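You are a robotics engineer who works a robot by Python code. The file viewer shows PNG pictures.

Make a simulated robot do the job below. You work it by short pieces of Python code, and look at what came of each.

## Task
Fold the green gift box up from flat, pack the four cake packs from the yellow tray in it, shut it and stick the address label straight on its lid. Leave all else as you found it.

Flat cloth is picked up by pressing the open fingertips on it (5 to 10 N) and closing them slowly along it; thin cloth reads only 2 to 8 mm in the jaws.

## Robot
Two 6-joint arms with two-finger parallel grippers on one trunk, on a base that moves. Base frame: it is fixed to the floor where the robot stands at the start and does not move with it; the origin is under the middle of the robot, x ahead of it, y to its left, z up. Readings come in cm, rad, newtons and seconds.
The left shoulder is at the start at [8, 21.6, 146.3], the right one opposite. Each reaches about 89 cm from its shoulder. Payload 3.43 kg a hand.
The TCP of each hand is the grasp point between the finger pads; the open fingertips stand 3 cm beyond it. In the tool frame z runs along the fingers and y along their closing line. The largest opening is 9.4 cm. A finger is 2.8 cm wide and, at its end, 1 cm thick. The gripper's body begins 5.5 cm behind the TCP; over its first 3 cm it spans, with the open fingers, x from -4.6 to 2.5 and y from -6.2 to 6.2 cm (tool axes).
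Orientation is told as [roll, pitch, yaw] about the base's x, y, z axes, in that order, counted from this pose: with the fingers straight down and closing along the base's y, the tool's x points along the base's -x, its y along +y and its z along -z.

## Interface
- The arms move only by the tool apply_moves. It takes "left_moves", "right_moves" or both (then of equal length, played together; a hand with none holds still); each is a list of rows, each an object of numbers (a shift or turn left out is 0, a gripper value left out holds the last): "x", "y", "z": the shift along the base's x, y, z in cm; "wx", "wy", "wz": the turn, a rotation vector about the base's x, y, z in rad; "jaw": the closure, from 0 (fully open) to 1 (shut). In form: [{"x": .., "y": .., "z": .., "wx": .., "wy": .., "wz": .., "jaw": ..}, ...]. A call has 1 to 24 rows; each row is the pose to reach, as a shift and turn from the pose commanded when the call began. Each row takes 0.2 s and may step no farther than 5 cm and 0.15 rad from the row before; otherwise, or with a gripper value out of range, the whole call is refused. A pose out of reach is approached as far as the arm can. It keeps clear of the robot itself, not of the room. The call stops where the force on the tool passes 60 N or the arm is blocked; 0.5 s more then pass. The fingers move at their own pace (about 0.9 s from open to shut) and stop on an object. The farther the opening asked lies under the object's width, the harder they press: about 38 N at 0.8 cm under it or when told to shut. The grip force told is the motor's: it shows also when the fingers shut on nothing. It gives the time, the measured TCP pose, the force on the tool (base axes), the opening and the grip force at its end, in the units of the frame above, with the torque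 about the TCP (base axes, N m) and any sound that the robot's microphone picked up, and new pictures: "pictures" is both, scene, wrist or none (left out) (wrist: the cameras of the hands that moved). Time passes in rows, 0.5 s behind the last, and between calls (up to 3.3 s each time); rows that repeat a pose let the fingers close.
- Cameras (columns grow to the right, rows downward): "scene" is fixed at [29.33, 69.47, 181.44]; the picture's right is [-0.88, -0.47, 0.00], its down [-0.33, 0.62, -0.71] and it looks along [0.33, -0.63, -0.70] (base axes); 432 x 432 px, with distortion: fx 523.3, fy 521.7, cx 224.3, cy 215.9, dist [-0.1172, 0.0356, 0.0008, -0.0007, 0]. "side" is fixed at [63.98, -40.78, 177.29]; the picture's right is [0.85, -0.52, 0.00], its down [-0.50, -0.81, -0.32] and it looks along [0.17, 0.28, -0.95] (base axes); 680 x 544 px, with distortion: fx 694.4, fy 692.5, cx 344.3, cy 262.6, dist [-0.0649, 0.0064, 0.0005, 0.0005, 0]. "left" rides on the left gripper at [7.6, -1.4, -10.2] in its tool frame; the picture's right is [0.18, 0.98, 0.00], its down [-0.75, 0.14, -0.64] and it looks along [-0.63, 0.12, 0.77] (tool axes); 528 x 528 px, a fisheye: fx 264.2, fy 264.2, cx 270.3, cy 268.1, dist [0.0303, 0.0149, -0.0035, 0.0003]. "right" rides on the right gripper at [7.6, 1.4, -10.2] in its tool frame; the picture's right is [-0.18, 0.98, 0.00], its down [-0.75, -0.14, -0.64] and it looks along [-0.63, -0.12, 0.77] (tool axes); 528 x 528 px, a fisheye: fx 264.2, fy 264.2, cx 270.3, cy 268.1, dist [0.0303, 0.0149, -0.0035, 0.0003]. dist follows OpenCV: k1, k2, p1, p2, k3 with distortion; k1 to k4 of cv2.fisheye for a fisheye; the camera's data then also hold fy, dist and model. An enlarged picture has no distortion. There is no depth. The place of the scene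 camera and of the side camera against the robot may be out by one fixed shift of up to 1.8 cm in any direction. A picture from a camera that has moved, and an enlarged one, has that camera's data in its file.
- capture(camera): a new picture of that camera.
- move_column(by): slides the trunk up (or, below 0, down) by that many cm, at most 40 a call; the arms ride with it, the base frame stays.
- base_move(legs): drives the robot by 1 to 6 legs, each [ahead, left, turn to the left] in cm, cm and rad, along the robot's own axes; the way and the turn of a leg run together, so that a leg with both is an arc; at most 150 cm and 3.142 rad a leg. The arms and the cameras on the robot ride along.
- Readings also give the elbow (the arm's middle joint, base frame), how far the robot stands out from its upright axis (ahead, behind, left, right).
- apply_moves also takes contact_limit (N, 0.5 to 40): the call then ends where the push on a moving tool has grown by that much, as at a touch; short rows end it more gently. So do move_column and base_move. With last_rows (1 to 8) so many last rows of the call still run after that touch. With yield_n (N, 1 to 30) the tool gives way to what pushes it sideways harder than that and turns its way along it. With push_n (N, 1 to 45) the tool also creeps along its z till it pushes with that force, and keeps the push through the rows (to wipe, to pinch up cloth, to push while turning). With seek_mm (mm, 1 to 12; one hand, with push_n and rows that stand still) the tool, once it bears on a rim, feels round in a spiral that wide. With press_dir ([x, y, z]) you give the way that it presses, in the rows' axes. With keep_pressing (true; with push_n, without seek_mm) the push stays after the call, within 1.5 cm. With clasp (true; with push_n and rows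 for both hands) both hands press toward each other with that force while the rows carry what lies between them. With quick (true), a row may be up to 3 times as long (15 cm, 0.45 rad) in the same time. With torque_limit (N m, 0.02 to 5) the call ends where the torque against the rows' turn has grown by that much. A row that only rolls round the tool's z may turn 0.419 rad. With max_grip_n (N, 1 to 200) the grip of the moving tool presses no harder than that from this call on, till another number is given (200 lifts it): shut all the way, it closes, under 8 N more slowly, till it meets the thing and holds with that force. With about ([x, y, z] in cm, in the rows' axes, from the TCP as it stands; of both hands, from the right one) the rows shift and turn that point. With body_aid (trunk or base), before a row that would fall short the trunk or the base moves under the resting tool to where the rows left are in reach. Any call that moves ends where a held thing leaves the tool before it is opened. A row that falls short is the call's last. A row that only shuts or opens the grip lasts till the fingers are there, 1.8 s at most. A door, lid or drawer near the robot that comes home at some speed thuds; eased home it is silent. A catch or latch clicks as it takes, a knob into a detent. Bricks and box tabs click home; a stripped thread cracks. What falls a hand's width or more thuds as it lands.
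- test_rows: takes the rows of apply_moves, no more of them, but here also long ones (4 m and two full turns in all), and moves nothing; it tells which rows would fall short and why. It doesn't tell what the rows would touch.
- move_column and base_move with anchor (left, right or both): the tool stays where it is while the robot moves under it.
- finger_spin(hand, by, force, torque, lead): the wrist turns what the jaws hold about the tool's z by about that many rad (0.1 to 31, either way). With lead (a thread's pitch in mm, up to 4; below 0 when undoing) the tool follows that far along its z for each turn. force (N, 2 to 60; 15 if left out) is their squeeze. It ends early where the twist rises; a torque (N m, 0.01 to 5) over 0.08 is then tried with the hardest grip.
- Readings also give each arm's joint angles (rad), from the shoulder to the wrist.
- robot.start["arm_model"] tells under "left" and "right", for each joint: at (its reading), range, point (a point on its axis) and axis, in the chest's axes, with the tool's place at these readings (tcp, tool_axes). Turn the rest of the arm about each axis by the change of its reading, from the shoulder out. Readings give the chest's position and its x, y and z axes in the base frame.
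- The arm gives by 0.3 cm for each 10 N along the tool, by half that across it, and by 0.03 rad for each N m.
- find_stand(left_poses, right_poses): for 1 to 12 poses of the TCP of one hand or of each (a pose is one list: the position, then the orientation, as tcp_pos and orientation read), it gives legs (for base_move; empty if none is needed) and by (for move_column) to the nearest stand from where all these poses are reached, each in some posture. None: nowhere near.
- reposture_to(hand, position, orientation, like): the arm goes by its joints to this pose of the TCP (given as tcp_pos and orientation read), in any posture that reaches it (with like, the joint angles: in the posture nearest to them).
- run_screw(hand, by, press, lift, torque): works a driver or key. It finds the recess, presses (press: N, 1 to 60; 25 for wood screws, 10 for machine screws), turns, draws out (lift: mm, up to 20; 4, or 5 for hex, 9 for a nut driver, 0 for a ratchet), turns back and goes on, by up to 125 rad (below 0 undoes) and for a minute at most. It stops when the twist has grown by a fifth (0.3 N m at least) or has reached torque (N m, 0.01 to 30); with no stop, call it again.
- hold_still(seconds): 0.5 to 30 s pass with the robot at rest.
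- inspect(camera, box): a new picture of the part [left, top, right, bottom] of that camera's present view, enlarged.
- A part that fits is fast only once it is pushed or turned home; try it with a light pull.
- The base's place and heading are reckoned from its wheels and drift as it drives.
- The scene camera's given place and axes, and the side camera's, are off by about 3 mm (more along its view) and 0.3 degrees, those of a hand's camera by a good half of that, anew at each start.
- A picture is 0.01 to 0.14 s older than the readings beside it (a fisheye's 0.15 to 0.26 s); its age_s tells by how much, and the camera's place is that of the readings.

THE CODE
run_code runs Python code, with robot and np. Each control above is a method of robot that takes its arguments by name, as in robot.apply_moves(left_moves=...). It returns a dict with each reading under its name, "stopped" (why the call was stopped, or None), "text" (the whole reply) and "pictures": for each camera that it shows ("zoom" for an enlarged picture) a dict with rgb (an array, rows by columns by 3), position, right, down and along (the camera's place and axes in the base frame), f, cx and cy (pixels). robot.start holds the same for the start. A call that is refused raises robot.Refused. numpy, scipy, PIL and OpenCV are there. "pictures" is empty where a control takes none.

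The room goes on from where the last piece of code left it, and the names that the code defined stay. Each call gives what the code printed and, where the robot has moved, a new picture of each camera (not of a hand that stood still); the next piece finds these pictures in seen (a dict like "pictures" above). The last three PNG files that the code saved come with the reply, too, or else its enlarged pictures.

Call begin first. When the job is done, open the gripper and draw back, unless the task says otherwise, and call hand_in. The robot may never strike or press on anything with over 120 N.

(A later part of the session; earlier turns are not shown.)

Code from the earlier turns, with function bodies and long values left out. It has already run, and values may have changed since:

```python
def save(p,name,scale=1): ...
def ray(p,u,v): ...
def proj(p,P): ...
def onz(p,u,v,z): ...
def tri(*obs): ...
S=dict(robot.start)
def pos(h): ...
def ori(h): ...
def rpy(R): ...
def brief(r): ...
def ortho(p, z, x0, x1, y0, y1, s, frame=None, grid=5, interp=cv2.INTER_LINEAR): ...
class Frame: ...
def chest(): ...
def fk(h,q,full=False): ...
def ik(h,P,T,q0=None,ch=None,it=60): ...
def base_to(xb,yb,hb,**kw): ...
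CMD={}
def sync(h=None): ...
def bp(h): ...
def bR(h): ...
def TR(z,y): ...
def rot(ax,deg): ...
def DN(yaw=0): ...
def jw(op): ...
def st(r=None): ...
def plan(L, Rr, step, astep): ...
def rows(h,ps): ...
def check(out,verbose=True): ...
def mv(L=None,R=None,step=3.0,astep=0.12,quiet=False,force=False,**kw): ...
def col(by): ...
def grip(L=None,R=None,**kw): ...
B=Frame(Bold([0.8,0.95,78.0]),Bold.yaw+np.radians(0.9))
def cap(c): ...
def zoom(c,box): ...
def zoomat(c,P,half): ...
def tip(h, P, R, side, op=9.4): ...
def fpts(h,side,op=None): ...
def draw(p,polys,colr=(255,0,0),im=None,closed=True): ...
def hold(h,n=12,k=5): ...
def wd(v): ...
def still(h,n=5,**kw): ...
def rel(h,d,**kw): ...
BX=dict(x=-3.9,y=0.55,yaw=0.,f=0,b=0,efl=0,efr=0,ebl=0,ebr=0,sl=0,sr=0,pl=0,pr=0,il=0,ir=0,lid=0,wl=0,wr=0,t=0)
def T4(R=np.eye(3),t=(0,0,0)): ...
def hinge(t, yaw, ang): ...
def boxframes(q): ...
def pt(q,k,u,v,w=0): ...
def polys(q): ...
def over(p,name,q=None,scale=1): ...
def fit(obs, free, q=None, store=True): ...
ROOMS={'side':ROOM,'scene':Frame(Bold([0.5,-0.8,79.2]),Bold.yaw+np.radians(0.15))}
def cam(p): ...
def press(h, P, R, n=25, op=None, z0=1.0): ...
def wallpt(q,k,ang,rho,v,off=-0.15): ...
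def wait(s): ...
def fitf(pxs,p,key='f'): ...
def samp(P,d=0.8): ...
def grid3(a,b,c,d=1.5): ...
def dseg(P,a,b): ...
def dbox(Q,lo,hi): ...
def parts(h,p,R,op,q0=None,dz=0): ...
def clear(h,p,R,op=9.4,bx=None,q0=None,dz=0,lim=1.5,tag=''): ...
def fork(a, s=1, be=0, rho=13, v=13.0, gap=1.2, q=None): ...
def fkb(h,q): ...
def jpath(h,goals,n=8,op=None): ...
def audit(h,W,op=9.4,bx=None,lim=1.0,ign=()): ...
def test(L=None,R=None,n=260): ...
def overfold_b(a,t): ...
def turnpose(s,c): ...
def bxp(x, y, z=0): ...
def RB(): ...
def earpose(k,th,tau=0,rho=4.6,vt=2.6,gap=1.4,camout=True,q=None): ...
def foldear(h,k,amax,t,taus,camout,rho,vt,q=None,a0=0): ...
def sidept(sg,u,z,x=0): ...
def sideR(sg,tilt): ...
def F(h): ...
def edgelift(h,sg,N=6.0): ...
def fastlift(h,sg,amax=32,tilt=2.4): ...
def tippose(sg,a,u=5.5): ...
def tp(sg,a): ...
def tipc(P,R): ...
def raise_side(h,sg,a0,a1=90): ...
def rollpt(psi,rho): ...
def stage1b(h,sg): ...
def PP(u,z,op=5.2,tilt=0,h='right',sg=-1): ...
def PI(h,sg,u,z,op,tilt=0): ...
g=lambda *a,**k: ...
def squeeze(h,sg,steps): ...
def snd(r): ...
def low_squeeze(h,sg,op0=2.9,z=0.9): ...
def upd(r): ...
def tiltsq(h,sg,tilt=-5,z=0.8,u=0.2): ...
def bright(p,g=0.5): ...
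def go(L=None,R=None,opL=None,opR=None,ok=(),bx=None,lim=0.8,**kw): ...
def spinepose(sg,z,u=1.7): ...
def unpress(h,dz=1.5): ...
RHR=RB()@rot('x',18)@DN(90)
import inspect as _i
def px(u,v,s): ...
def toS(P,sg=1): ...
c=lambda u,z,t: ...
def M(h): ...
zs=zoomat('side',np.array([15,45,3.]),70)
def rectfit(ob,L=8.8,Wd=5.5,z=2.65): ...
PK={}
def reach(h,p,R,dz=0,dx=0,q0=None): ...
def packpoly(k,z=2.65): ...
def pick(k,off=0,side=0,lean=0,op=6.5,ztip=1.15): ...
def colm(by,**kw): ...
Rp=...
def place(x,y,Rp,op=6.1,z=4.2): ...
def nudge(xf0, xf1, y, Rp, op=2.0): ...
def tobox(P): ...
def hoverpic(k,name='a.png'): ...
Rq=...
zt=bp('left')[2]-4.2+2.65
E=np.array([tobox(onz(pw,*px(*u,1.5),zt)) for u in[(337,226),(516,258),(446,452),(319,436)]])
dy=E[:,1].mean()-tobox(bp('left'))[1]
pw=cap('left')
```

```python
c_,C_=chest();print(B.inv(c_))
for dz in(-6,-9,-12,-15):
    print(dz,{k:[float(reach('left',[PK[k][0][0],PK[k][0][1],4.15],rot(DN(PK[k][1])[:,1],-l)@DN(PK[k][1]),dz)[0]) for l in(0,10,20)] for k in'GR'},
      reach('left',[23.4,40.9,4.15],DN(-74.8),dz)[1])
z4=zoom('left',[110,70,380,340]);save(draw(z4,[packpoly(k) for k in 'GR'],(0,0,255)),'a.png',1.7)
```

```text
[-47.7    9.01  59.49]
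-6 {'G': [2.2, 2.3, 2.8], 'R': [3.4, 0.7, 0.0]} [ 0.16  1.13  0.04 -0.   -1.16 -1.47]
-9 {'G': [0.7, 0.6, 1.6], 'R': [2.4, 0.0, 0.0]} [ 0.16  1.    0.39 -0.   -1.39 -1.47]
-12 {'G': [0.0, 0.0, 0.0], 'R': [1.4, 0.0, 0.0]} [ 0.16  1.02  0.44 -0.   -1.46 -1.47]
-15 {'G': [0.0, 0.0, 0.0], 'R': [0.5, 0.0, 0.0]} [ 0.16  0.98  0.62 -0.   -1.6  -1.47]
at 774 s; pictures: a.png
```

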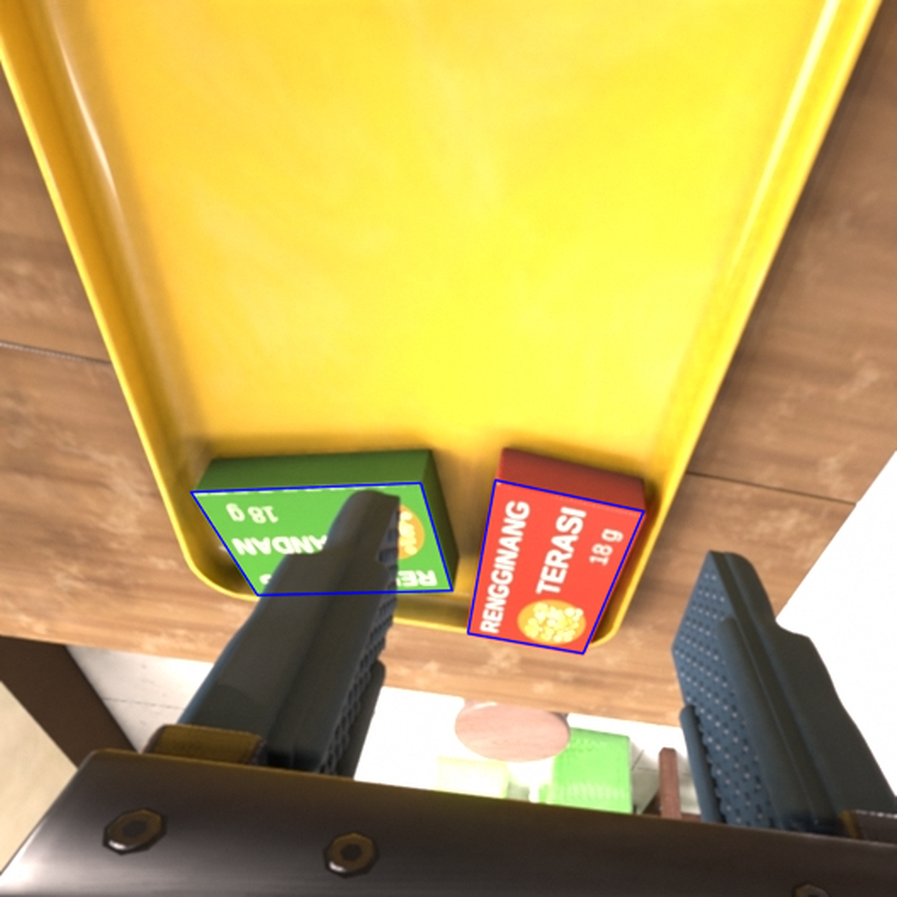

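```python
print([onz(zs,*px(*u,1.5),1.3).round(2) for u in[(400,22),(640,86)]])
print('R rim',[onz(z4,*px(*u,1.7),1.3).round(2) for u in[(828,10),(668,470),(878,10),(688,478)]])
go(L=[(np.array([16,45,24.]),rot('y',-20)@DN(0),6.5)],R=[([-4,-21.5,29],rot('y',-50)@RHR,6.5)],quiet=True)
colm(-15)
cc,a,_=PK['G'];Pg=np.array([cc[0],cc[1],0])+rot('z',a)@[-0.8,0,0]
go(L=[(np.array([20,43,9.]),rot('y',-5)@DN(-40),6.5),(Pg+[0,0,8],DN(a),6.5),(None,None),(None,None),(None,None),(None,None)],quiet=True)
print(bp('left'),CMD['left'][0]);z3=hoverpic('G')
```

```text
[array([28.31, 42.7 ,  1.3 ]), array([28.16, 36.39,  1.3 ])]
R rim [array([ 5.99, 52.84,  1.3 ]), array([18.08, 53.31,  1.3 ]), array([ 5.78, 53.9 ,  1.3 ]), array([18.25, 54.15,  1.3 ])]
audit left {}
audit right {}
  ** extra {'stops so far': 1}
  ** extra {'stops so far': 1}
col None -14.93 [16.05 44.96  9.14] [16. 45.  9.] [ -4.15 -21.62  14.12]
audit left {}
  ** extra {'stops so far': 1}
[23.2  41.59  8.  ] [23.22 41.69  8.  ]
at 781 s; pictures: scene, right, left, side, a.png
```

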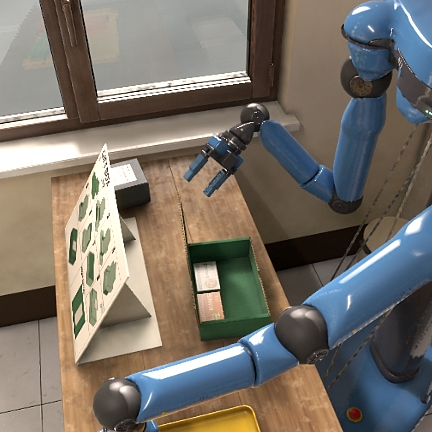

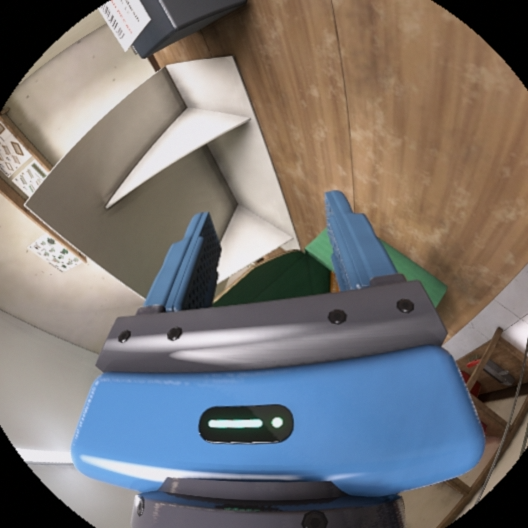

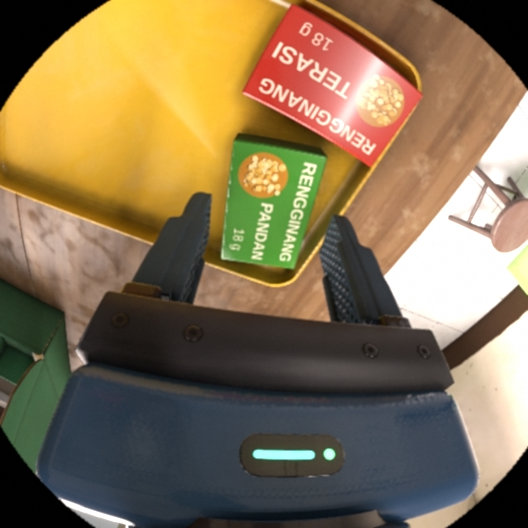

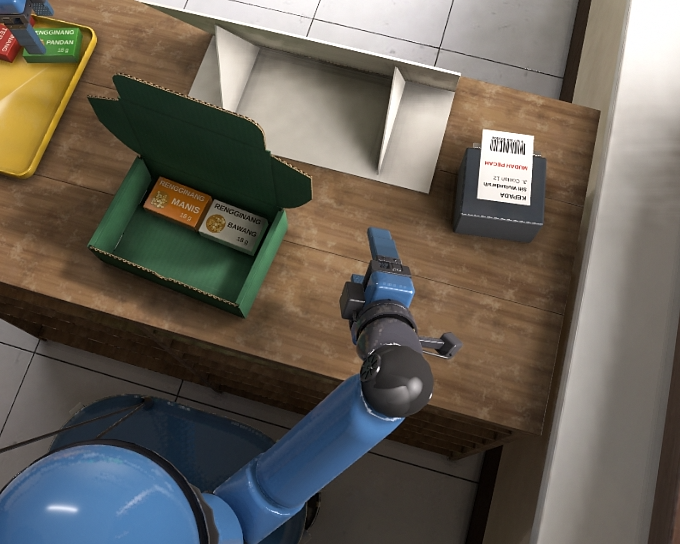

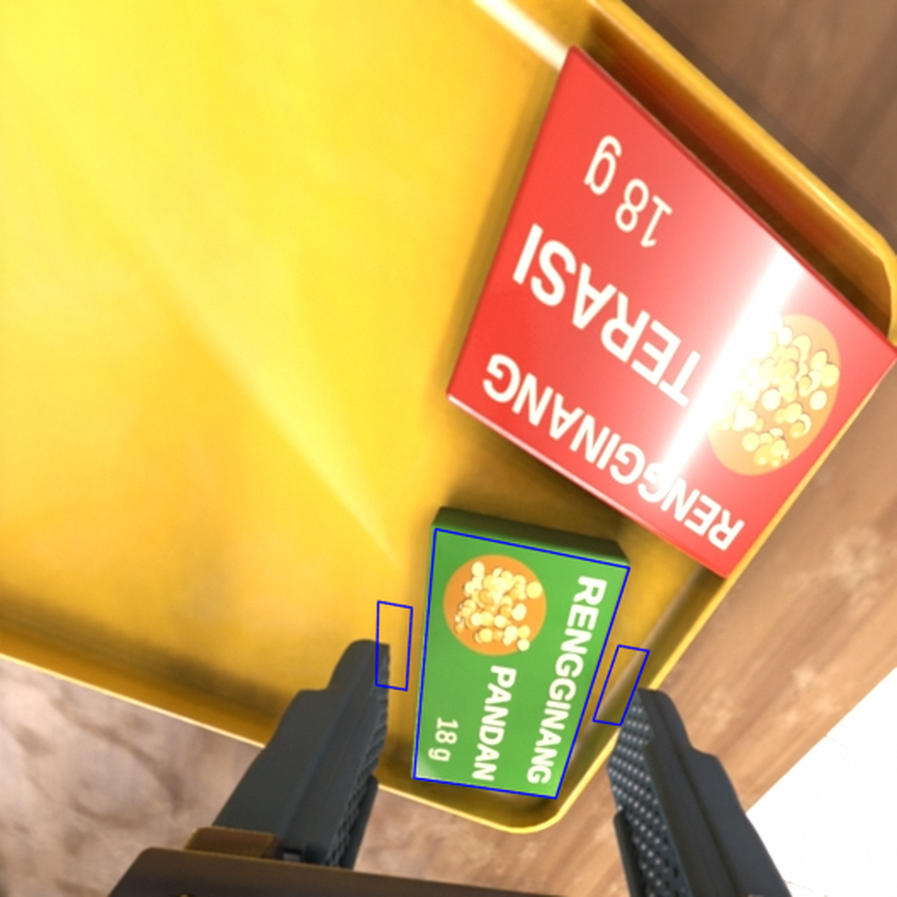

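```python
S.pop('stops so far',None)
_upd0=upd
def upd(r):
    r=dict(r);r.pop('stops so far',None);return _upd0(r)
if pick('G',-0.8,0.0,ztip=1.2):
    colm(11)
    go(L=[(np.array([16,41,12.]),DN(-80))],quiet=True)
    colm(10)
    go(L=[(np.array([-1,32,12.]),Rq),(bxp(-2.5,14,11.6),Rq),(bxp(-2.8,5.5,11.3),Rq),(None,None),(None,None),(None,None),(None,None)],quiet=True)
    st();print(CMD['left'][0]);pw=cap('left');over(pw,'c.png',BX,1.5)
```

```text
grip 5.49 10.1 [-0.49 -0.08 -0.2 ] [23.24 41.82  4.28]
lift 5.49 9.9 None
col None 10.83 [23.29 41.7  22.61] [23.22 41.69 22.7 ] [ -4.14 -21.47  25.06]
audit left {}
col None 10.05 [16.   40.98 21.89] [16. 41. 22.] [ -4.13 -21.53  34.91]
audit left {}
 l p=[-5.38 11.19 11.08] z=[ 0. -0. -1.] y=[ 0.99 -0.11  0.  ] F=[-0.12 -0.71 -1.5 ] M=[ 0.01  0.05 -0.03] op=5.49 g=9.6
 r p=[ -4.14 -21.57  34.96] z=[ 0.75  0.31 -0.59] y=[-0.64  0.1  -0.76] F=[-0.69 -0.44  0.4 ] M=[0.01 0.01 0.  ] op=6.51 g=0.1
[-5.45 11.45 11.3 ]
at 796 s; pictures: scene, right, left, side, c.png
```

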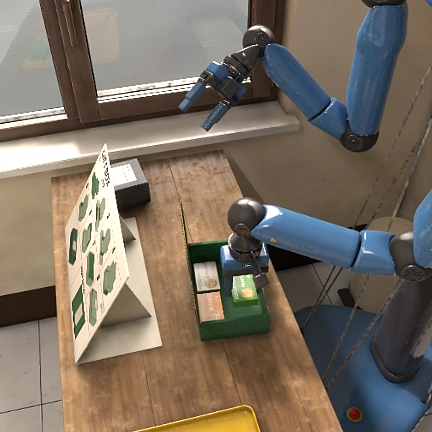

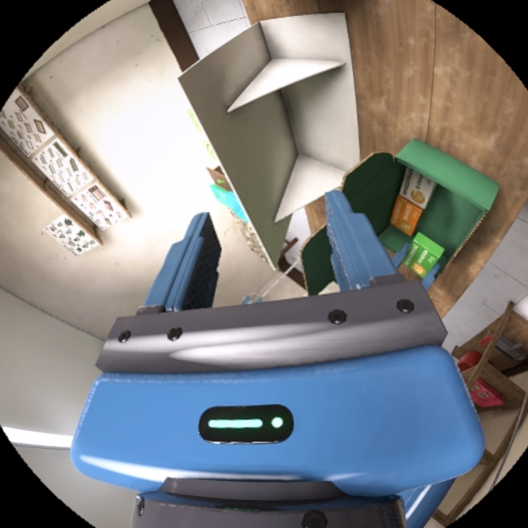

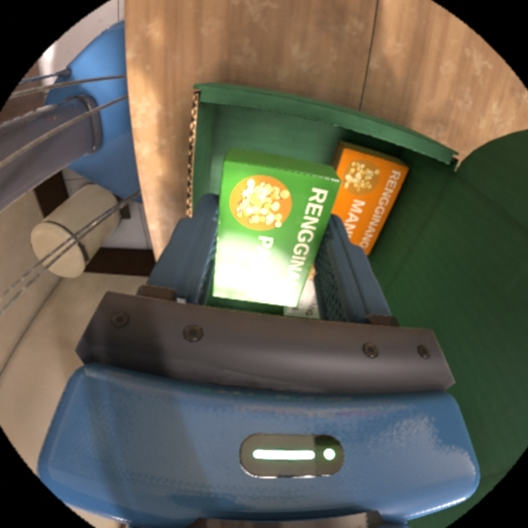

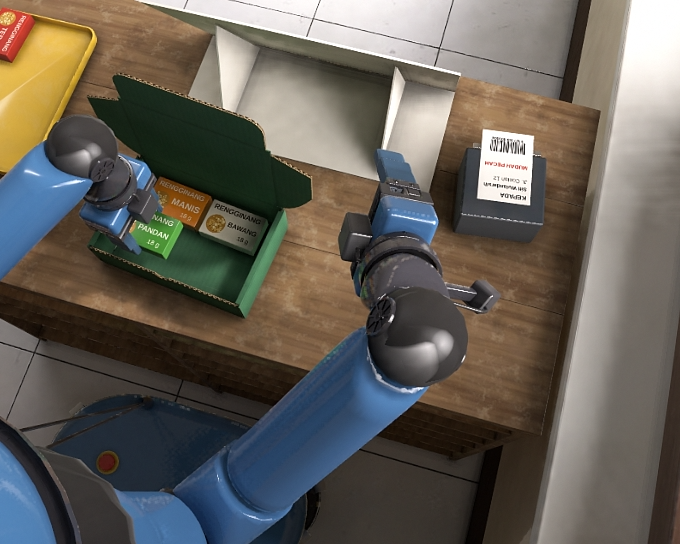

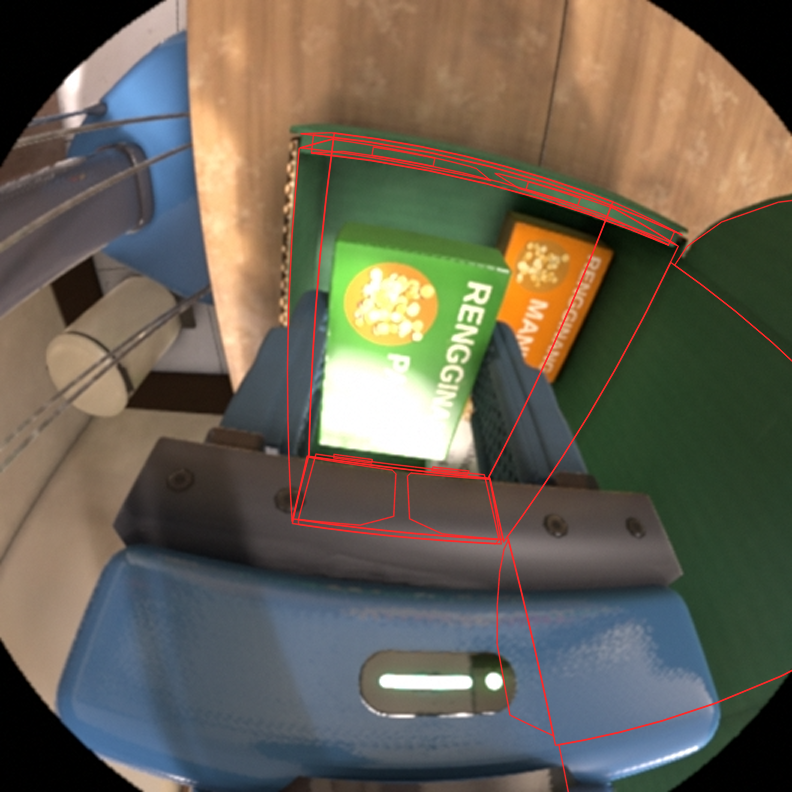

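```python
sync('left')
print('rim',[tobox(onz(pw,*px(*u,1.5),6.65)).round(2) for u in[(294,145),(287,220),(284,310)]])
print('orange',[tobox(onz(pw,*px(*u,1.5),2.65)).round(2) for u in[(517,222),(503,265),(612,256),(554,380)]])
zt=bp('left')[2]-4.25+2.65
E=np.array([tobox(onz(pw,*px(*u,1.5),zt)) for u in[(335,242),(509,270),(444,459),(319,445)]]);print(E.round(2),tobox(bp('left')))
dy=E[:,1].mean()-tobox(bp('left'))[1];print(dy)
```

```text
rim [array([-7.99, 11.59,  6.65]), array([-8.02,  8.73,  6.65]), array([-7.98,  4.81,  6.65])]
orange [array([1.82, 9.49, 2.65]), array([1.81, 7.17, 2.65]), array([7.43, 9.24, 2.65]), array([7.38, 0.86, 2.65])]
[[-5.75  9.03  9.48]
 [-0.17  9.17  9.48]
 [-0.06  0.07  9.48]
 [-5.72 -0.08  9.48]] [-2.7   5.24 11.08]
-0.6961942869402362
at 796 s; pictures: none, as the robot has not moved
```

```python
def place2(x,y,Rp,op=6.0,z=4.25):
    go(L=[(bxp(x,y,10.6),Rp),(None,None),(None,None)],quiet=True,step=2)
    r=mv(L=[(bxp(x,y,z),Rp),(None,None)],quiet=True,step=0.5,contact_limit=4);print('down',tobox(bp('left')),F('left'))
    if r['stopped']: return False
    r=mv(L=[(None,None,op)]+[(None,None)]*3,quiet=True);print(S['left_opening'],snd(r))
    r=mv(L=[(bxp(x,y,11.5),Rp),(None,None)],quiet=True,step=1.2);print(snd(r),F('left'));return True
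if place2(-2.7,4.7-dy,Rq):
    cc,a,_=PK['R'];Pr=np.array([cc[0],cc[1],0])+rot('z',a)@[-1.5,0,0]
    go(L=[(bxp(-2.5,16,12),Rq,6.3),(np.array([0,33,13.]),rot('y',-5)@DN(-60),6.3),(np.array([12,45,22.]),rot('y',-10)@DN(-10),6.3)],quiet=True)
    colm(-10)
    go(L=[(np.array([19,48,19.]),rot('y',-8)@DN(a),6.3)],quiet=True)
    colm(-11)
    go(L=[(Pr+[0,0,7.5],DN(a),6.3),(None,None),(None,None),(None,None),(None,None)],quiet=True)
    print(bp('left'),CMD['left'][0]);z3=hoverpic('R')
```

```text
audit left {}
down [-2.68  5.52  4.4 ] [-0.57 -0.02 -1.4 ]
5.99 []
[] [0.2  0.36 0.8 ]
audit left {}
col None -9.89 [11.96 45.06 12.23] [12. 45. 12.] [ -4.19 -21.57  25.11]
audit left {}
col None -10.78 [19.04 47.88  8.37] [19. 48.  8.] [ -4.14 -21.53  14.1 ]
audit left {}
[21.92 49.64  7.57] [21.86 49.75  7.5 ]
at 813 s; pictures: scene, right, left, side, a.png
```

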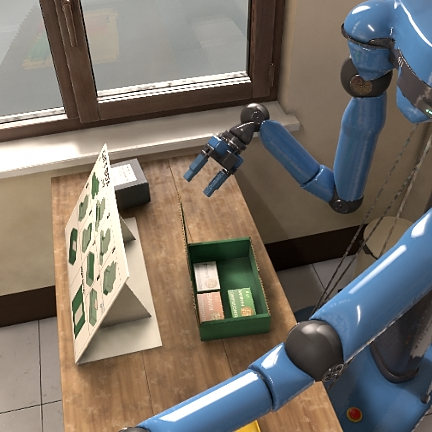

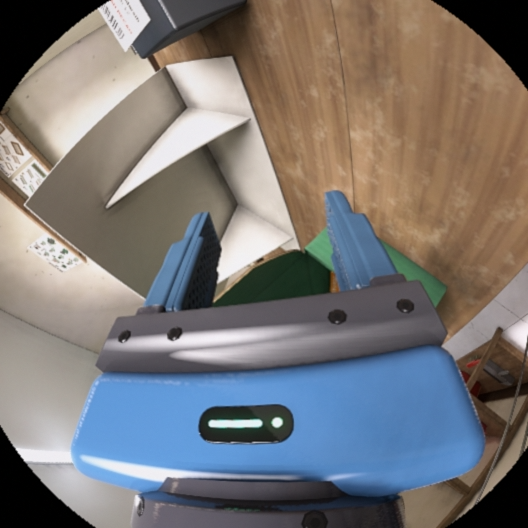

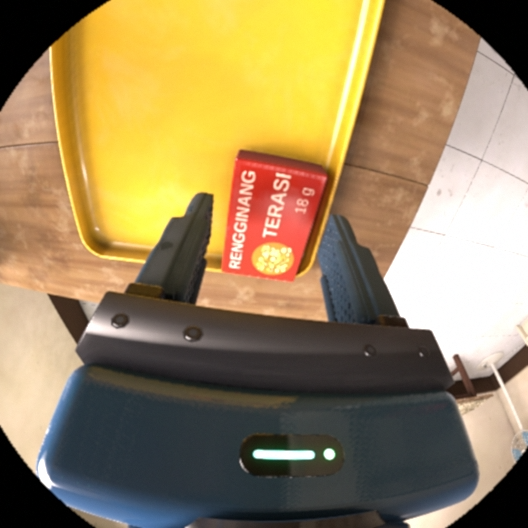

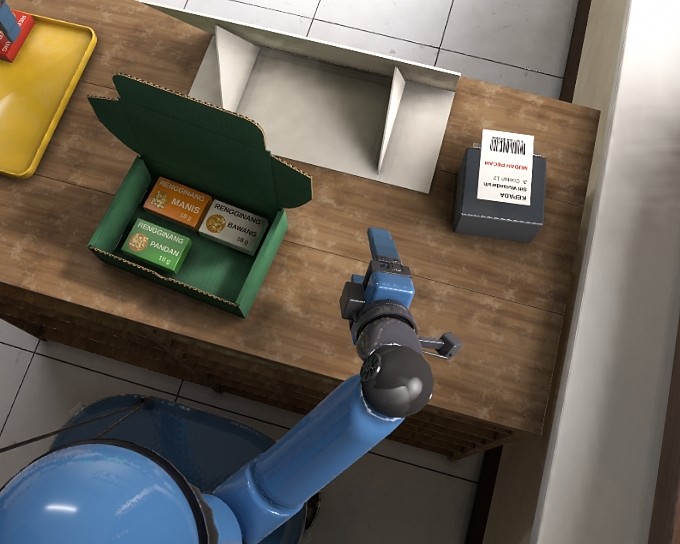

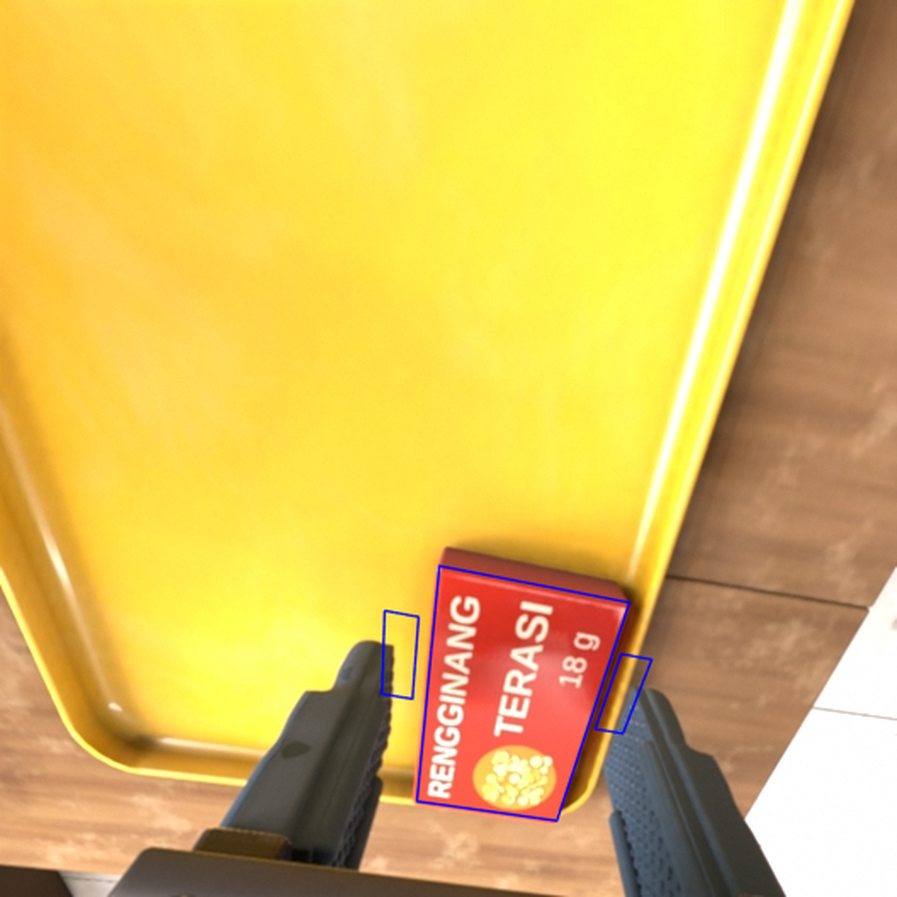

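```python
if pick('R',-1.2,0.1,op=6.3,ztip=1.55):
    colm(11)
    go(L=[(np.array([15,44,13.]),DN(20))],quiet=True)
    colm(10)
    go(L=[(np.array([-1,32,12.5]),DN(60)),(bxp(-2.5,10,12),Rp),(bxp(-2.7,-5.6,11.6),Rp),(None,None),(None,None),(None,None),(None,None)],quiet=True)
    st();print(CMD['left'][0]);pw=cap('left');over(pw,'c.png',BX,1.5)
```

```text
grip 5.5 8.3 [1.01 1.66 3.7 ] [22.21 49.87  5.02]
lift 5.51 8.2 None
col None 10.61 [22.17 49.9  23.33] [22.17 49.84 23.05] [ -4.22 -21.54  24.98]
audit left {}
col None 10.05 [15.02 43.93 23.09] [15. 44. 23.] [ -4.09 -21.46  35.06]
audit left {}
 l p=[-6.29  0.32 11.68] z=[-0. -0. -1.] y=[-0.99  0.11  0.  ] F=[ 0.21 -0.06 -1.  ] M=[-0.04 -0.02  0.01] op=5.51 g=8.5
 r p=[ -4.1 -21.5  35.1] z=[ 0.75  0.31 -0.59] y=[-0.64  0.1  -0.76] F=[-0.47 -1.07  0.5 ] M=[ 0.01 -0.01  0.01] op=6.51 g=0.0
[-6.55  0.41 11.6 ]
at 829 s; pictures: scene, right, left, side, c.png
```

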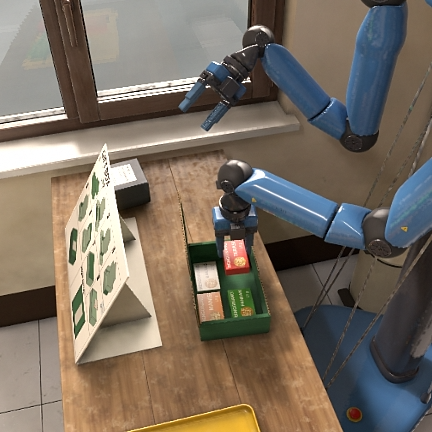

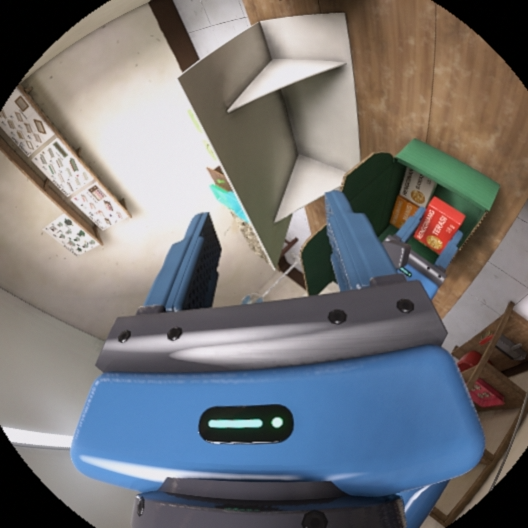

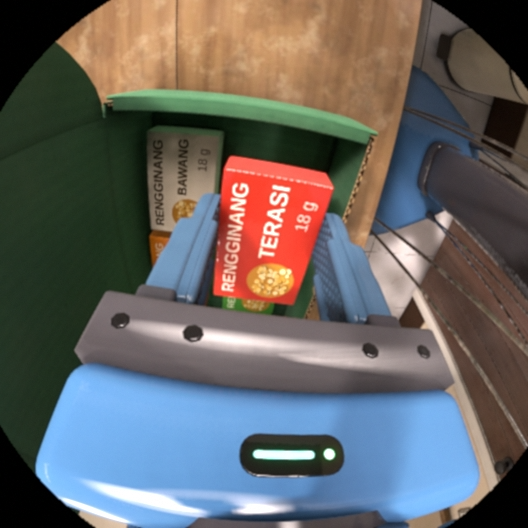

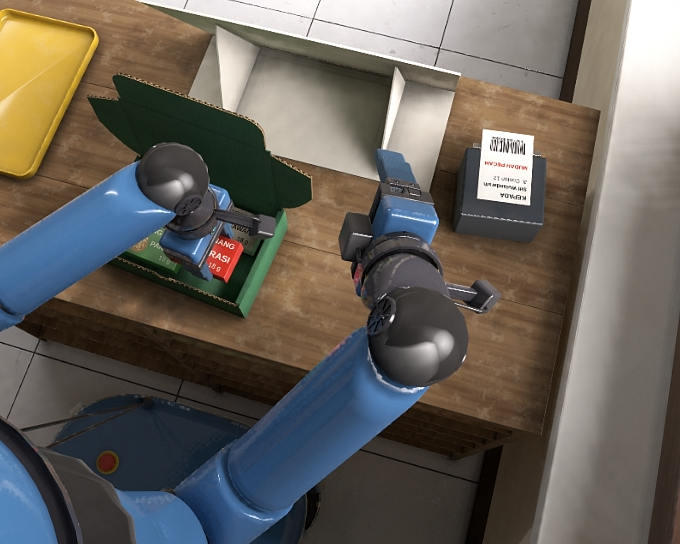

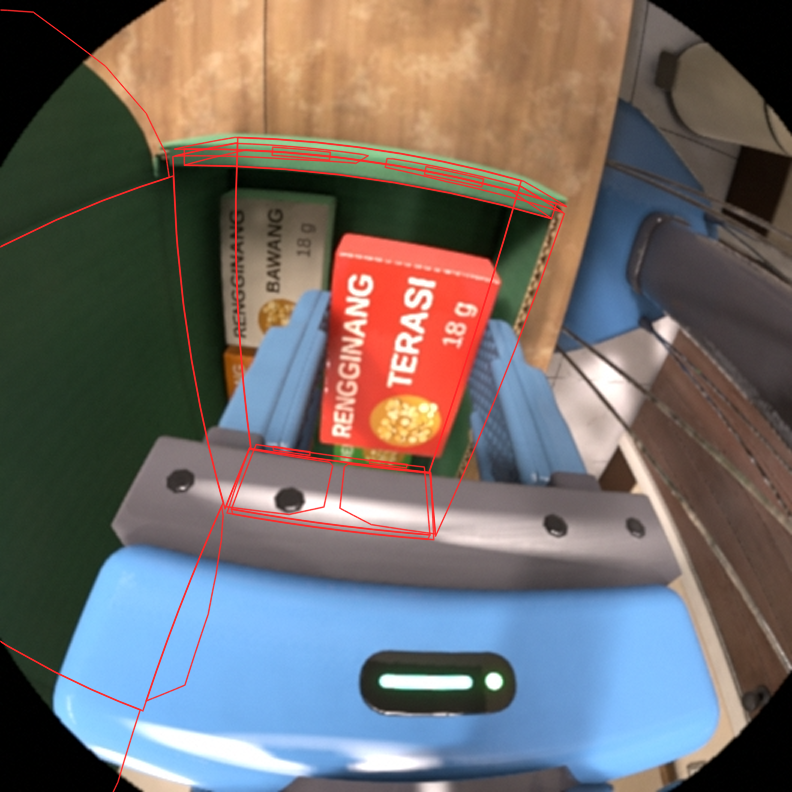

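```python
sync('left');zt=bp('left')[2]-5.0+2.65
E=np.array([tobox(onz(pw,*px(*u,1.5),zt)) for u in[(336,254),(500,282),(440,456),(321,443)]]);print(E.round(2),tobox(bp('left')))
dy=E[:,1].mean()-tobox(bp('left'))[1];print(dy)
place2(-2.7,-4.5-dy,Rp,z=4.95)
go(L=[(bxp(-2.5,8,13),Rp,9.4),(np.array([-3,27,15.]),rot('y',-10)@DN(20),9.4),(None,None),(None,None)],quiet=True)
zs=zoomat('side',bxp(0,0,3),110);over(bright(zs,0.7),'a.png',BX,1.5)
```

```text
[[ 0.47 -8.87  9.33]
 [-5.23 -8.9   9.33]
 [-5.17  0.03  9.33]
 [ 0.49  0.17  9.33]] [-2.43 -5.66 11.68]
1.2659264954630824
audit left {}
down [-3.06 -5.85  4.93] [-0.22  0.21 -0.4 ]
5.99 []
[] [0.49 0.08 0.2 ]
audit left {}
at 840 s; pictures: scene, left, side, a.png
```

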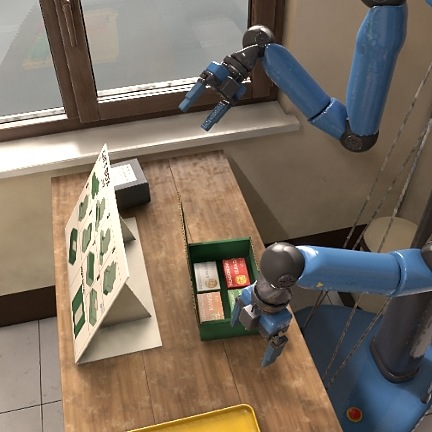

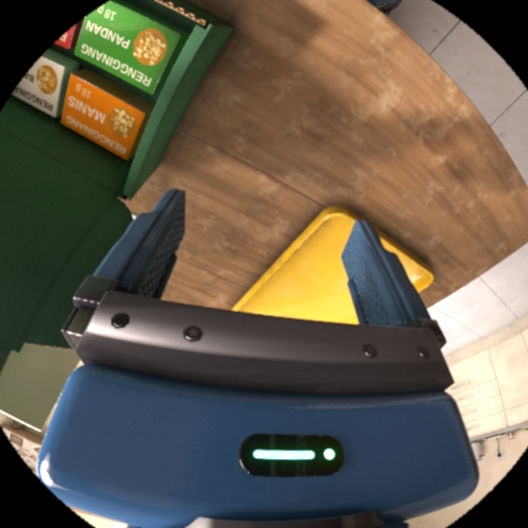

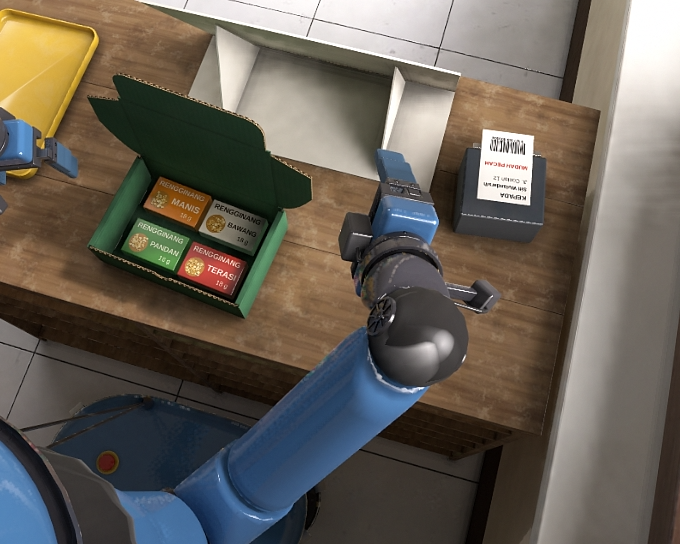

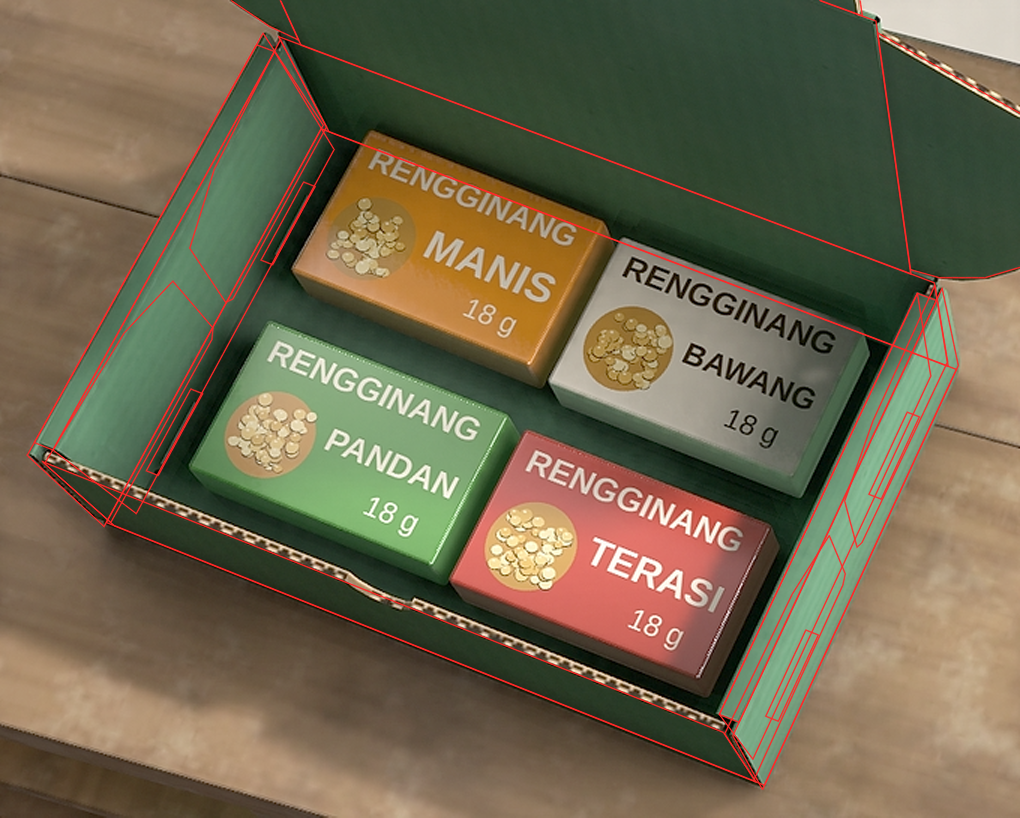

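```python
BX.update(sr=87,pr=97,ir=82,sl=88,pl=95,il=85)
def wingpose(h,phi,al,ga=38,d0=3.2,u0=10.3,camup=False,back=0,q=None):
    k,s=('wl',1) if h=='right' else ('wr',-1)
    q=dict(BX if q is None else q);q['lid']=180-q['b']-al;q[k]=phi;T=boxframes(q)[k]
    d,u=T[:3,0],s*T[:3,1];g=np.radians(ga)
    z=-(np.cos(g)*u+np.sin(g)*d);x=(np.sin(g)*u-np.cos(g)*d)*(1 if camup else -1)
    R=np.stack([x,np.cross(z,x),z],1)
    return T[:3,3]+d0*d+u0*u-(3+back)*z,R
def tuckpose(phi,al,y=3.0,d0=2.2,lean=0,back=0,cs=1,q=None):
    q=dict(BX if q is None else q);q['lid']=180-q['b']-al;q['t']=phi;T=boxframes(q)['t']
    d=T[:3,0];v=RB()[:,1];l=np.radians(lean)
    z=-(np.cos(l)*d+np.sin(l)*v);x=cs*(np.cos(l)*v-np.sin(l)*d)
    R=np.stack([x,np.cross(z,x),z],1)
    return T[:3,3]+d0*d+y*v-(3+back)*z,R
c_,C_=chest();cb=B.inv(c_);print(cb)
def scan(h,poses,X,Z,q0=None,show=False):
    ch=(c_+B.R@[X-cb[0],0,Z-cb[2]],C_);q=q0;es=[];qs=[];el=[]
    for p,R in poses:
        q,e,pts=ik(h,B(p),B.R@R,q,ch,it=200);es.append(e);qs.append(q);el.append(B.inv(pts[3]))
    qs=np.array(qs)
    if show:
        for e,q,l in zip(es,qs,el):print('  ',round(e,1),q[[0,1,3,4,5,6]],l)
    return round(max(es),1),round(float(np.abs(np.diff(qs,axis=0)).max()),2),round(float(np.abs(qs[:,5]).min()),2)
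seqw=[(p,94) for p in range(0,91,10)]+[(93,a) for a in range(90,37,-6)]
for X in(-48,-54,-60):
    for Z in(50,58,65,72):
        o=[]
        for h,q0 in(('left',[0.3,0.4,0,1.5,-0.7,-1.7,-0.5]),('right',[0.3,0.4,0,1.5,0.7,-1.7,0.5])):
            o.append(scan(h,[wingpose(h,p,a) for p,a in seqw],X,Z,q0))
        o.append([scan('left',[tuckpose(p,94,lean=l) for p in range(10,101,10)],X,Z,[0,0.4,0,1.5,0,-1.7,-1.5]) for l in(0,30)])
        print(X,Z,o)
```

```text
[-47.51   9.05  65.44]
-48 50 [(np.float64(6.2), 0.3, 0.71), (np.float64(8.1), 0.23, 0.95), [(np.float64(14.8), 0.38, 0.68), (np.float64(6.1), 0.53, 0.35)]]
-48 58 [(np.float64(0.4), 0.32, 0.67), (np.float64(2.1), 0.25, 0.88), [(np.float64(6.6), 0.45, 0.67), (np.float64(11.4), 0.82, 0.3)]]
-48 65 [(np.float64(0.0), 0.34, 0.62), (np.float64(0.0), 0.27, 0.81), [(np.float64(0.0), 0.44, 0.67), (np.float64(28.1), 0.73, 0.29)]]
-48 72 [(np.float64(0.0), 0.37, 0.56), (np.float64(0.0), 0.31, 0.72), [(np.float64(0.0), 0.46, 0.65), (np.float64(37.7), 0.8, 0.31)]]
-54 50 [(np.float64(2.6), 0.36, 0.53), (np.float64(4.7), 0.28, 0.74), [(np.float64(8.9), 0.42, 0.56), (np.float64(2.6), 0.5, 0.4)]]
-54 58 [(np.float64(0.0), 0.42, 0.5), (np.float64(0.0), 0.3, 0.71), [(np.float64(2.1), 0.55, 0.54), (np.float64(9.4), 0.69, 0.36)]]
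-54 65 [(np.float64(0.0), 0.44, 0.47), (np.float64(0.0), 0.32, 0.66), [(np.float64(0.0), 0.54, 0.54), (np.float64(25.2), 0.65, 0.35)]]
-54 72 [(np.float64(0.0), 0.48, 0.43), (np.float64(0.0), 0.35, 0.6), [(np.float64(0.0), 0.58, 0.53), (np.float64(35.6), 0.7, 0.37)]]
-60 50 [(np.float64(0.0), 0.39, 0.42), (np.float64(0.7), 0.31, 0.62), [(np.float64(2.7), 0.47, 0.46), (np.float64(0.0), 0.5, 0.43)]]
-60 58 [(np.float64(0.0), 0.54, 0.4), (np.float64(0.0), 0.36, 0.59), [(np.float64(0.0), 0.66, 0.45), (np.float64(10.2), 0.64, 0.4)]]
-60 65 [(np.float64(124.5), 2.5, 0.38), (np.float64(0.0), 0.38, 0.56), [(np.float64(0.0), 0.63, 0.45), (np.float64(25.0), 0.59, 0.4)]]
-60 72 [(np.float64(140.9), 3.34, 0.35), (np.float64(0.0), 0.41, 0.51), [(np.float64(0.0), 0.7, 0.44), (np.float64(36.0), 0.64, 0.4)]]
at 840 s; pictures: none, as the robot has not moved
```

```python
for X,Z in[(-47.5,68),(-54,65)]:
    print('=====',X,Z)
    for h,q0 in(('left',[0.3,0.4,0,1.5,-0.7,-1.7,-0.5]),('right',[0.3,0.4,0,1.5,0.7,-1.7,0.5])):
        print(h,scan(h,[wingpose(h,p,a) for p,a in seqw[::3]+seqw[-1:]],X,Z,q0,True))
    print('tuck',scan('left',[tuckpose(p,94) for p in range(10,101,15)],X,Z,[0,0.4,0,1.5,0,-1.7,-1.5],True))
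print(wingpose('left',93,40),wingpose('right',0,94))
# room behind the robot
save(cap('scene'),'a.png',2)
```

```text
===== -47.5 68
   0.0 [ 0.04  0.39  1.28  0.66 -1.8  -1.59] [-22.3   31.4   35.96]
   0.0 [ 0.02  0.13  1.66  0.6  -1.57 -1.08] [-31.16  30.79  32.58]
   0.0 [-0.15 -0.05  1.89  0.3  -1.31 -0.47] [-37.75  30.36  31.64]
   0.0 [-0.43 -0.07  1.92 -0.18 -1.28  0.32] [-38.56  30.18  31.61]
   0.0 [-0.55 -0.27  1.93 -0.47 -0.9   0.65] [-44.71  33.79  32.1 ]
   0.0 [-0.69 -0.38  1.74 -1.2  -0.61  1.41] [-47.3   36.98  32.99]
   0.0 [-0.8  -0.32  1.34 -2.03 -0.83  2.31] [-45.    36.22  32.44]
   0.0 [-0.8  -0.32  1.34 -2.03 -0.83  2.31] [-45.    36.22  32.44]
left (np.float64(0.0), 0.89, 0.61)
   0.0 [ 0.25  0.25  1.49  0.67 -1.85 -1.54] [-27.42 -15.61  33.79]
   0.0 [ 0.22 -0.    1.82  0.59 -1.59 -1.06] [-35.92 -13.3   31.77]
   0.0 [ 0.02 -0.18  2.02  0.28 -1.3  -0.43] [-42.33 -12.43  31.69]
   0.0 [-0.3  -0.18  2.02 -0.23 -1.29  0.41] [-42.33 -13.36  31.7 ]
   0.0 [-0.47 -0.37  2.   -0.58 -0.95  0.81] [-48.07 -16.85  32.87]
   0.0 [-0.67 -0.46  1.79 -1.26 -0.79  1.56] [-49.41 -20.43  33.86]
   0.0 [-0.84 -0.38  1.38 -1.85 -1.04  2.23] [-46.05 -19.84  32.94]
   0.0 [-0.84 -0.38  1.38 -1.85 -1.04  2.23] [-46.05 -19.84  32.94]
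right (np.float64(0.0), 0.83, 0.79)
   0.0 [-0.49  0.42  1.6  -0.04 -1.93 -1.21] [-23.42  22.09  36.5 ]
   0.0 [-0.54  0.25  1.81 -0.15 -1.72 -1.18] [-28.72  24.08  33.87]
   0.0 [-0.61  0.09  1.92 -0.29 -1.45 -1.12] [-33.96  26.71  32.24]
   0.0 [-0.68 -0.06  1.94 -0.49 -1.12 -0.96] [-38.32  29.62  31.63]
   0.0 [-0.75 -0.15  1.85 -0.83 -0.83 -0.64] [-40.93  31.89  31.64]
   0.0 [-0.79 -0.18  1.67 -1.42 -0.68 -0.07] [-41.53  32.59  31.7 ]
   0.0 [-0.79 -0.13  1.4  -2.05 -0.78  0.55] [-40.16  31.23  31.6 ]
tuck (np.float64(0.0), 0.63, 0.68)
===== -54 65
   0.0 [ 0.04  0.61  1.01  0.66 -1.76 -1.61] [-22.24  31.56  37.48]
   0.0 [ 0.02  0.32  1.5   0.6  -1.59 -1.07] [-31.08  30.88  31.82]
   0.0 [-0.13  0.14  1.76  0.31 -1.38 -0.47] [-37.49  29.56  29.63]
   0.0 [-0.36  0.11  1.81 -0.14 -1.34  0.24] [-38.99  28.    29.38]
   0.0 [-0.45 -0.11  1.88 -0.35 -0.96  0.47] [-46.27  30.73  28.59]
   0.0 [-0.53 -0.26  1.75 -0.92 -0.53  1.06] [-51.    33.5   29.04]
   0.0 [-0.59 -0.24  1.4  -2.1  -0.6   2.26] [-50.33  33.49  28.96]
   0.0 [-0.59 -0.24  1.4  -2.1  -0.6   2.26] [-50.33  33.49  28.96]
left (np.float64(0.0), 1.2, 0.53)
   0.0 [ 0.22  0.44  1.3   0.68 -1.82 -1.51] [-27.66 -16.6   33.81]
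   0.0 [ 0.19  0.19  1.69  0.58 -1.61 -1.  ] [-35.87 -14.42  30.07]
   0.0 [ 0.02  0.01  1.91  0.27 -1.39 -0.4 ] [-41.77 -12.57  28.83]
   0.0 [-0.24  0.01  1.93 -0.2  -1.37  0.33] [-42.21 -11.56  28.79]
   0.0 [-0.36 -0.2   1.96 -0.46 -1.01  0.62] [-49.38 -13.79  28.76]
   0.0 [-0.49 -0.34  1.81 -1.07 -0.68  1.26] [-53.49 -16.54  29.59]
   0.0 [-0.6  -0.31  1.45 -1.92 -0.79  2.15] [-52.16 -16.67  29.35]
   0.0 [-0.6  -0.31  1.45 -1.92 -0.79  2.15] [-52.16 -16.67  29.35]
right (np.float64(0.0), 0.89, 0.68)
   0.0 [-0.43  0.61  1.38 -0.03 -1.89 -1.26] [-24.45  20.71  37.43]
   0.0 [-0.47  0.43  1.64 -0.13 -1.72 -1.25] [-29.64  22.22  33.61]
   0.0 [-0.52  0.26  1.79 -0.24 -1.47 -1.2 ] [-34.98  24.24  30.91]
   0.0 [-0.58  0.1   1.85 -0.39 -1.15 -1.1 ] [-39.85  26.61  29.35]
   0.0 [-0.62 -0.01  1.8  -0.67 -0.81 -0.85] [-43.33  28.68  28.75]
   0.0 [-0.65 -0.06  1.64 -1.24 -0.56 -0.29] [-44.71  29.61  28.63]
   0.0 [-0.65 -0.02  1.39 -2.06 -0.62  0.51] [-43.7   28.84  28.71]
tuck (np.float64(0.0), 0.81, 0.56)
(array([-7.17, 16.6 , 10.93]), array([[-0.04,  0.07,  1.  ],
       [-0.04,  1.  , -0.08],
       [-1.  , -0.04, -0.04]])) (array([  3.74, -10.92,  19.28]), array([[-0.13, -0.99,  0.01],
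       [-0.78,  0.11,  0.62],
       [-0.61,  0.07, -0.79]]))
at 840 s; pictures: a.png
```

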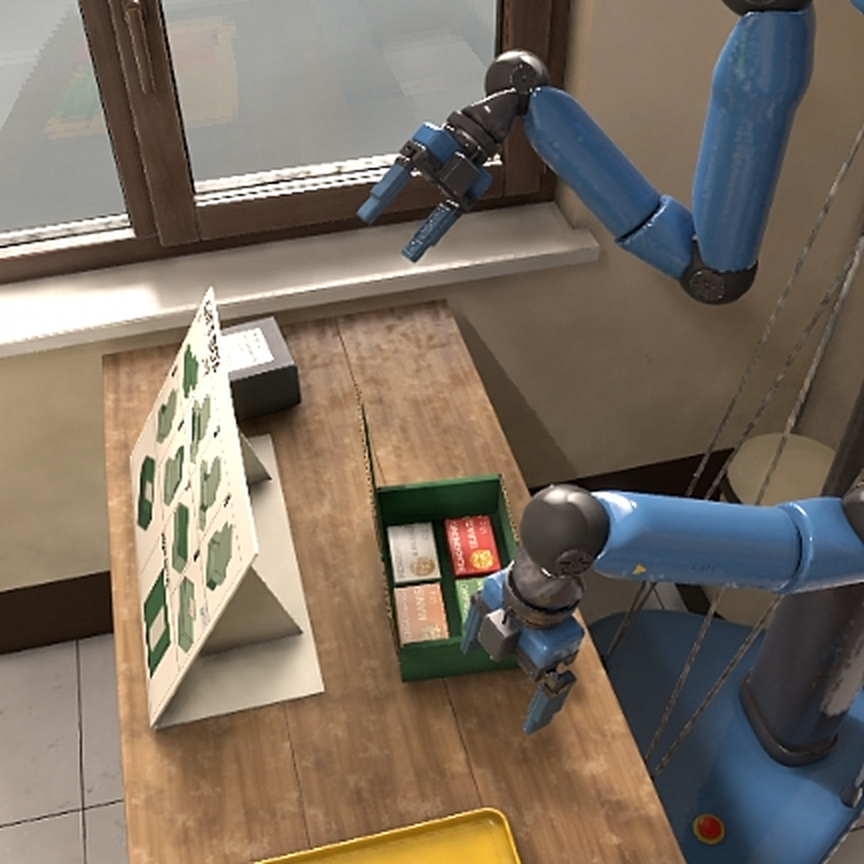

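```python
colm(2.5);mv(L=[(None,None)]*3,R=[(None,None)]*3,quiet=True);sync()
RH2=RB()@rot('x',20)@DN(90)
Ph2=bxp(-7.78,-7.6,4.0)   # tip centre on the front wall
Wr=[([-4,-16,24],rot('y',-25)@RHR,3.0),(tipc(Ph2+[0,-2,6],RH2),RH2,3.0),(None,None),(None,None)]
go(R=Wr,quiet=True)
pT,RT=tuckpose(8,94,y=6.3,back=6.5)
Wl=[(np.array([-3,24,25.]),rot('y',-25)@DN(-30),3.0),(pT+[-5,3,0],rot('y',-22)@RT,3.0)]
go(L=Wl+[(None,None)]*2,quiet=True);st()
for b in(6.5,5,4,2,0):
    for ph in(8,14,20):
        clear('left',*tuckpose(ph,94,y=6.3,back=b),3.0,tag=f'{b} {ph}')
over(cap('left'),'a.png',BX,1.5);over(cap('right'),'b.png',BX,1.5)
```

```text
col None 2.45 [-3.2  26.99 17.46] [-3.  27.  17.5] [ -4.18 -21.64  37.44]
audit right {}
audit left {}
 l p=[ 0.48 14.13 33.3 ] z=[ 0.44 -0.01 -0.9 ] y=[ 0.89 -0.11  0.44] F=[-0.77 -0.23  0.  ] M=[ 0.01 -0.02 -0.03] op=3.11 g=0.2
 r p=[-11.93  -4.04  12.91] z=[ 0.04  0.34 -0.94] y=[-0.99  0.11 -0.  ] F=[0.  0.  0.7] M=[-0.01 -0.01  0.02] op=3.01 g=0.1
6.5 8 l err 5.3 [-0.42  0.49  1.73 -0.03 -2.01 -1.28] 
6.5 14 l err 3.0 [-0.44  0.41  1.85 -0.07 -2.01 -1.28] 
6.5 20 l err 0.1 [-0.47  0.32  1.95 -0.11 -2.01 -1.27] 
5 8 l err 3.7 [-0.42  0.47  1.71 -0.02 -2.01 -1.28] 
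5 14 l err 1.3 [-0.44  0.39  1.82 -0.06 -2.01 -1.27] 
5 20 l err 0.0 [-0.46  0.31  1.92 -0.1  -1.96 -1.27] 
4 8 l err 2.6 [-0.42  0.46  1.69 -0.02 -2.01 -1.28] 
4 14 l err 0.2 [-0.44  0.38  1.8  -0.06 -2.01 -1.27] 
4 20 l err 0.0 [-0.46  0.3   1.9  -0.1  -1.93 -1.27] 
2 8 l err 0.5 [-0.42  0.44  1.65 -0.02 -2.01 -1.27] 
2 14 l err 0.0 [-0.44  0.36  1.76 -0.06 -1.95 -1.27] fing-t:0.1
2 20 l err 0.0 [-0.46  0.29  1.85 -0.1  -1.87 -1.27] fing-t:-0.5
0 8 l err 0.0 [-0.42  0.42  1.61 -0.02 -1.97 -1.27] 
0 14 l err 0.0 [-0.43  0.35  1.71 -0.06 -1.89 -1.27] fing-t:0.1
0 20 l err 0.0 [-0.45  0.28  1.79 -0.1  -1.81 -1.26] fing-t:-0.5
at 849 s; pictures: scene, right, left, side, a.png, b.png
```

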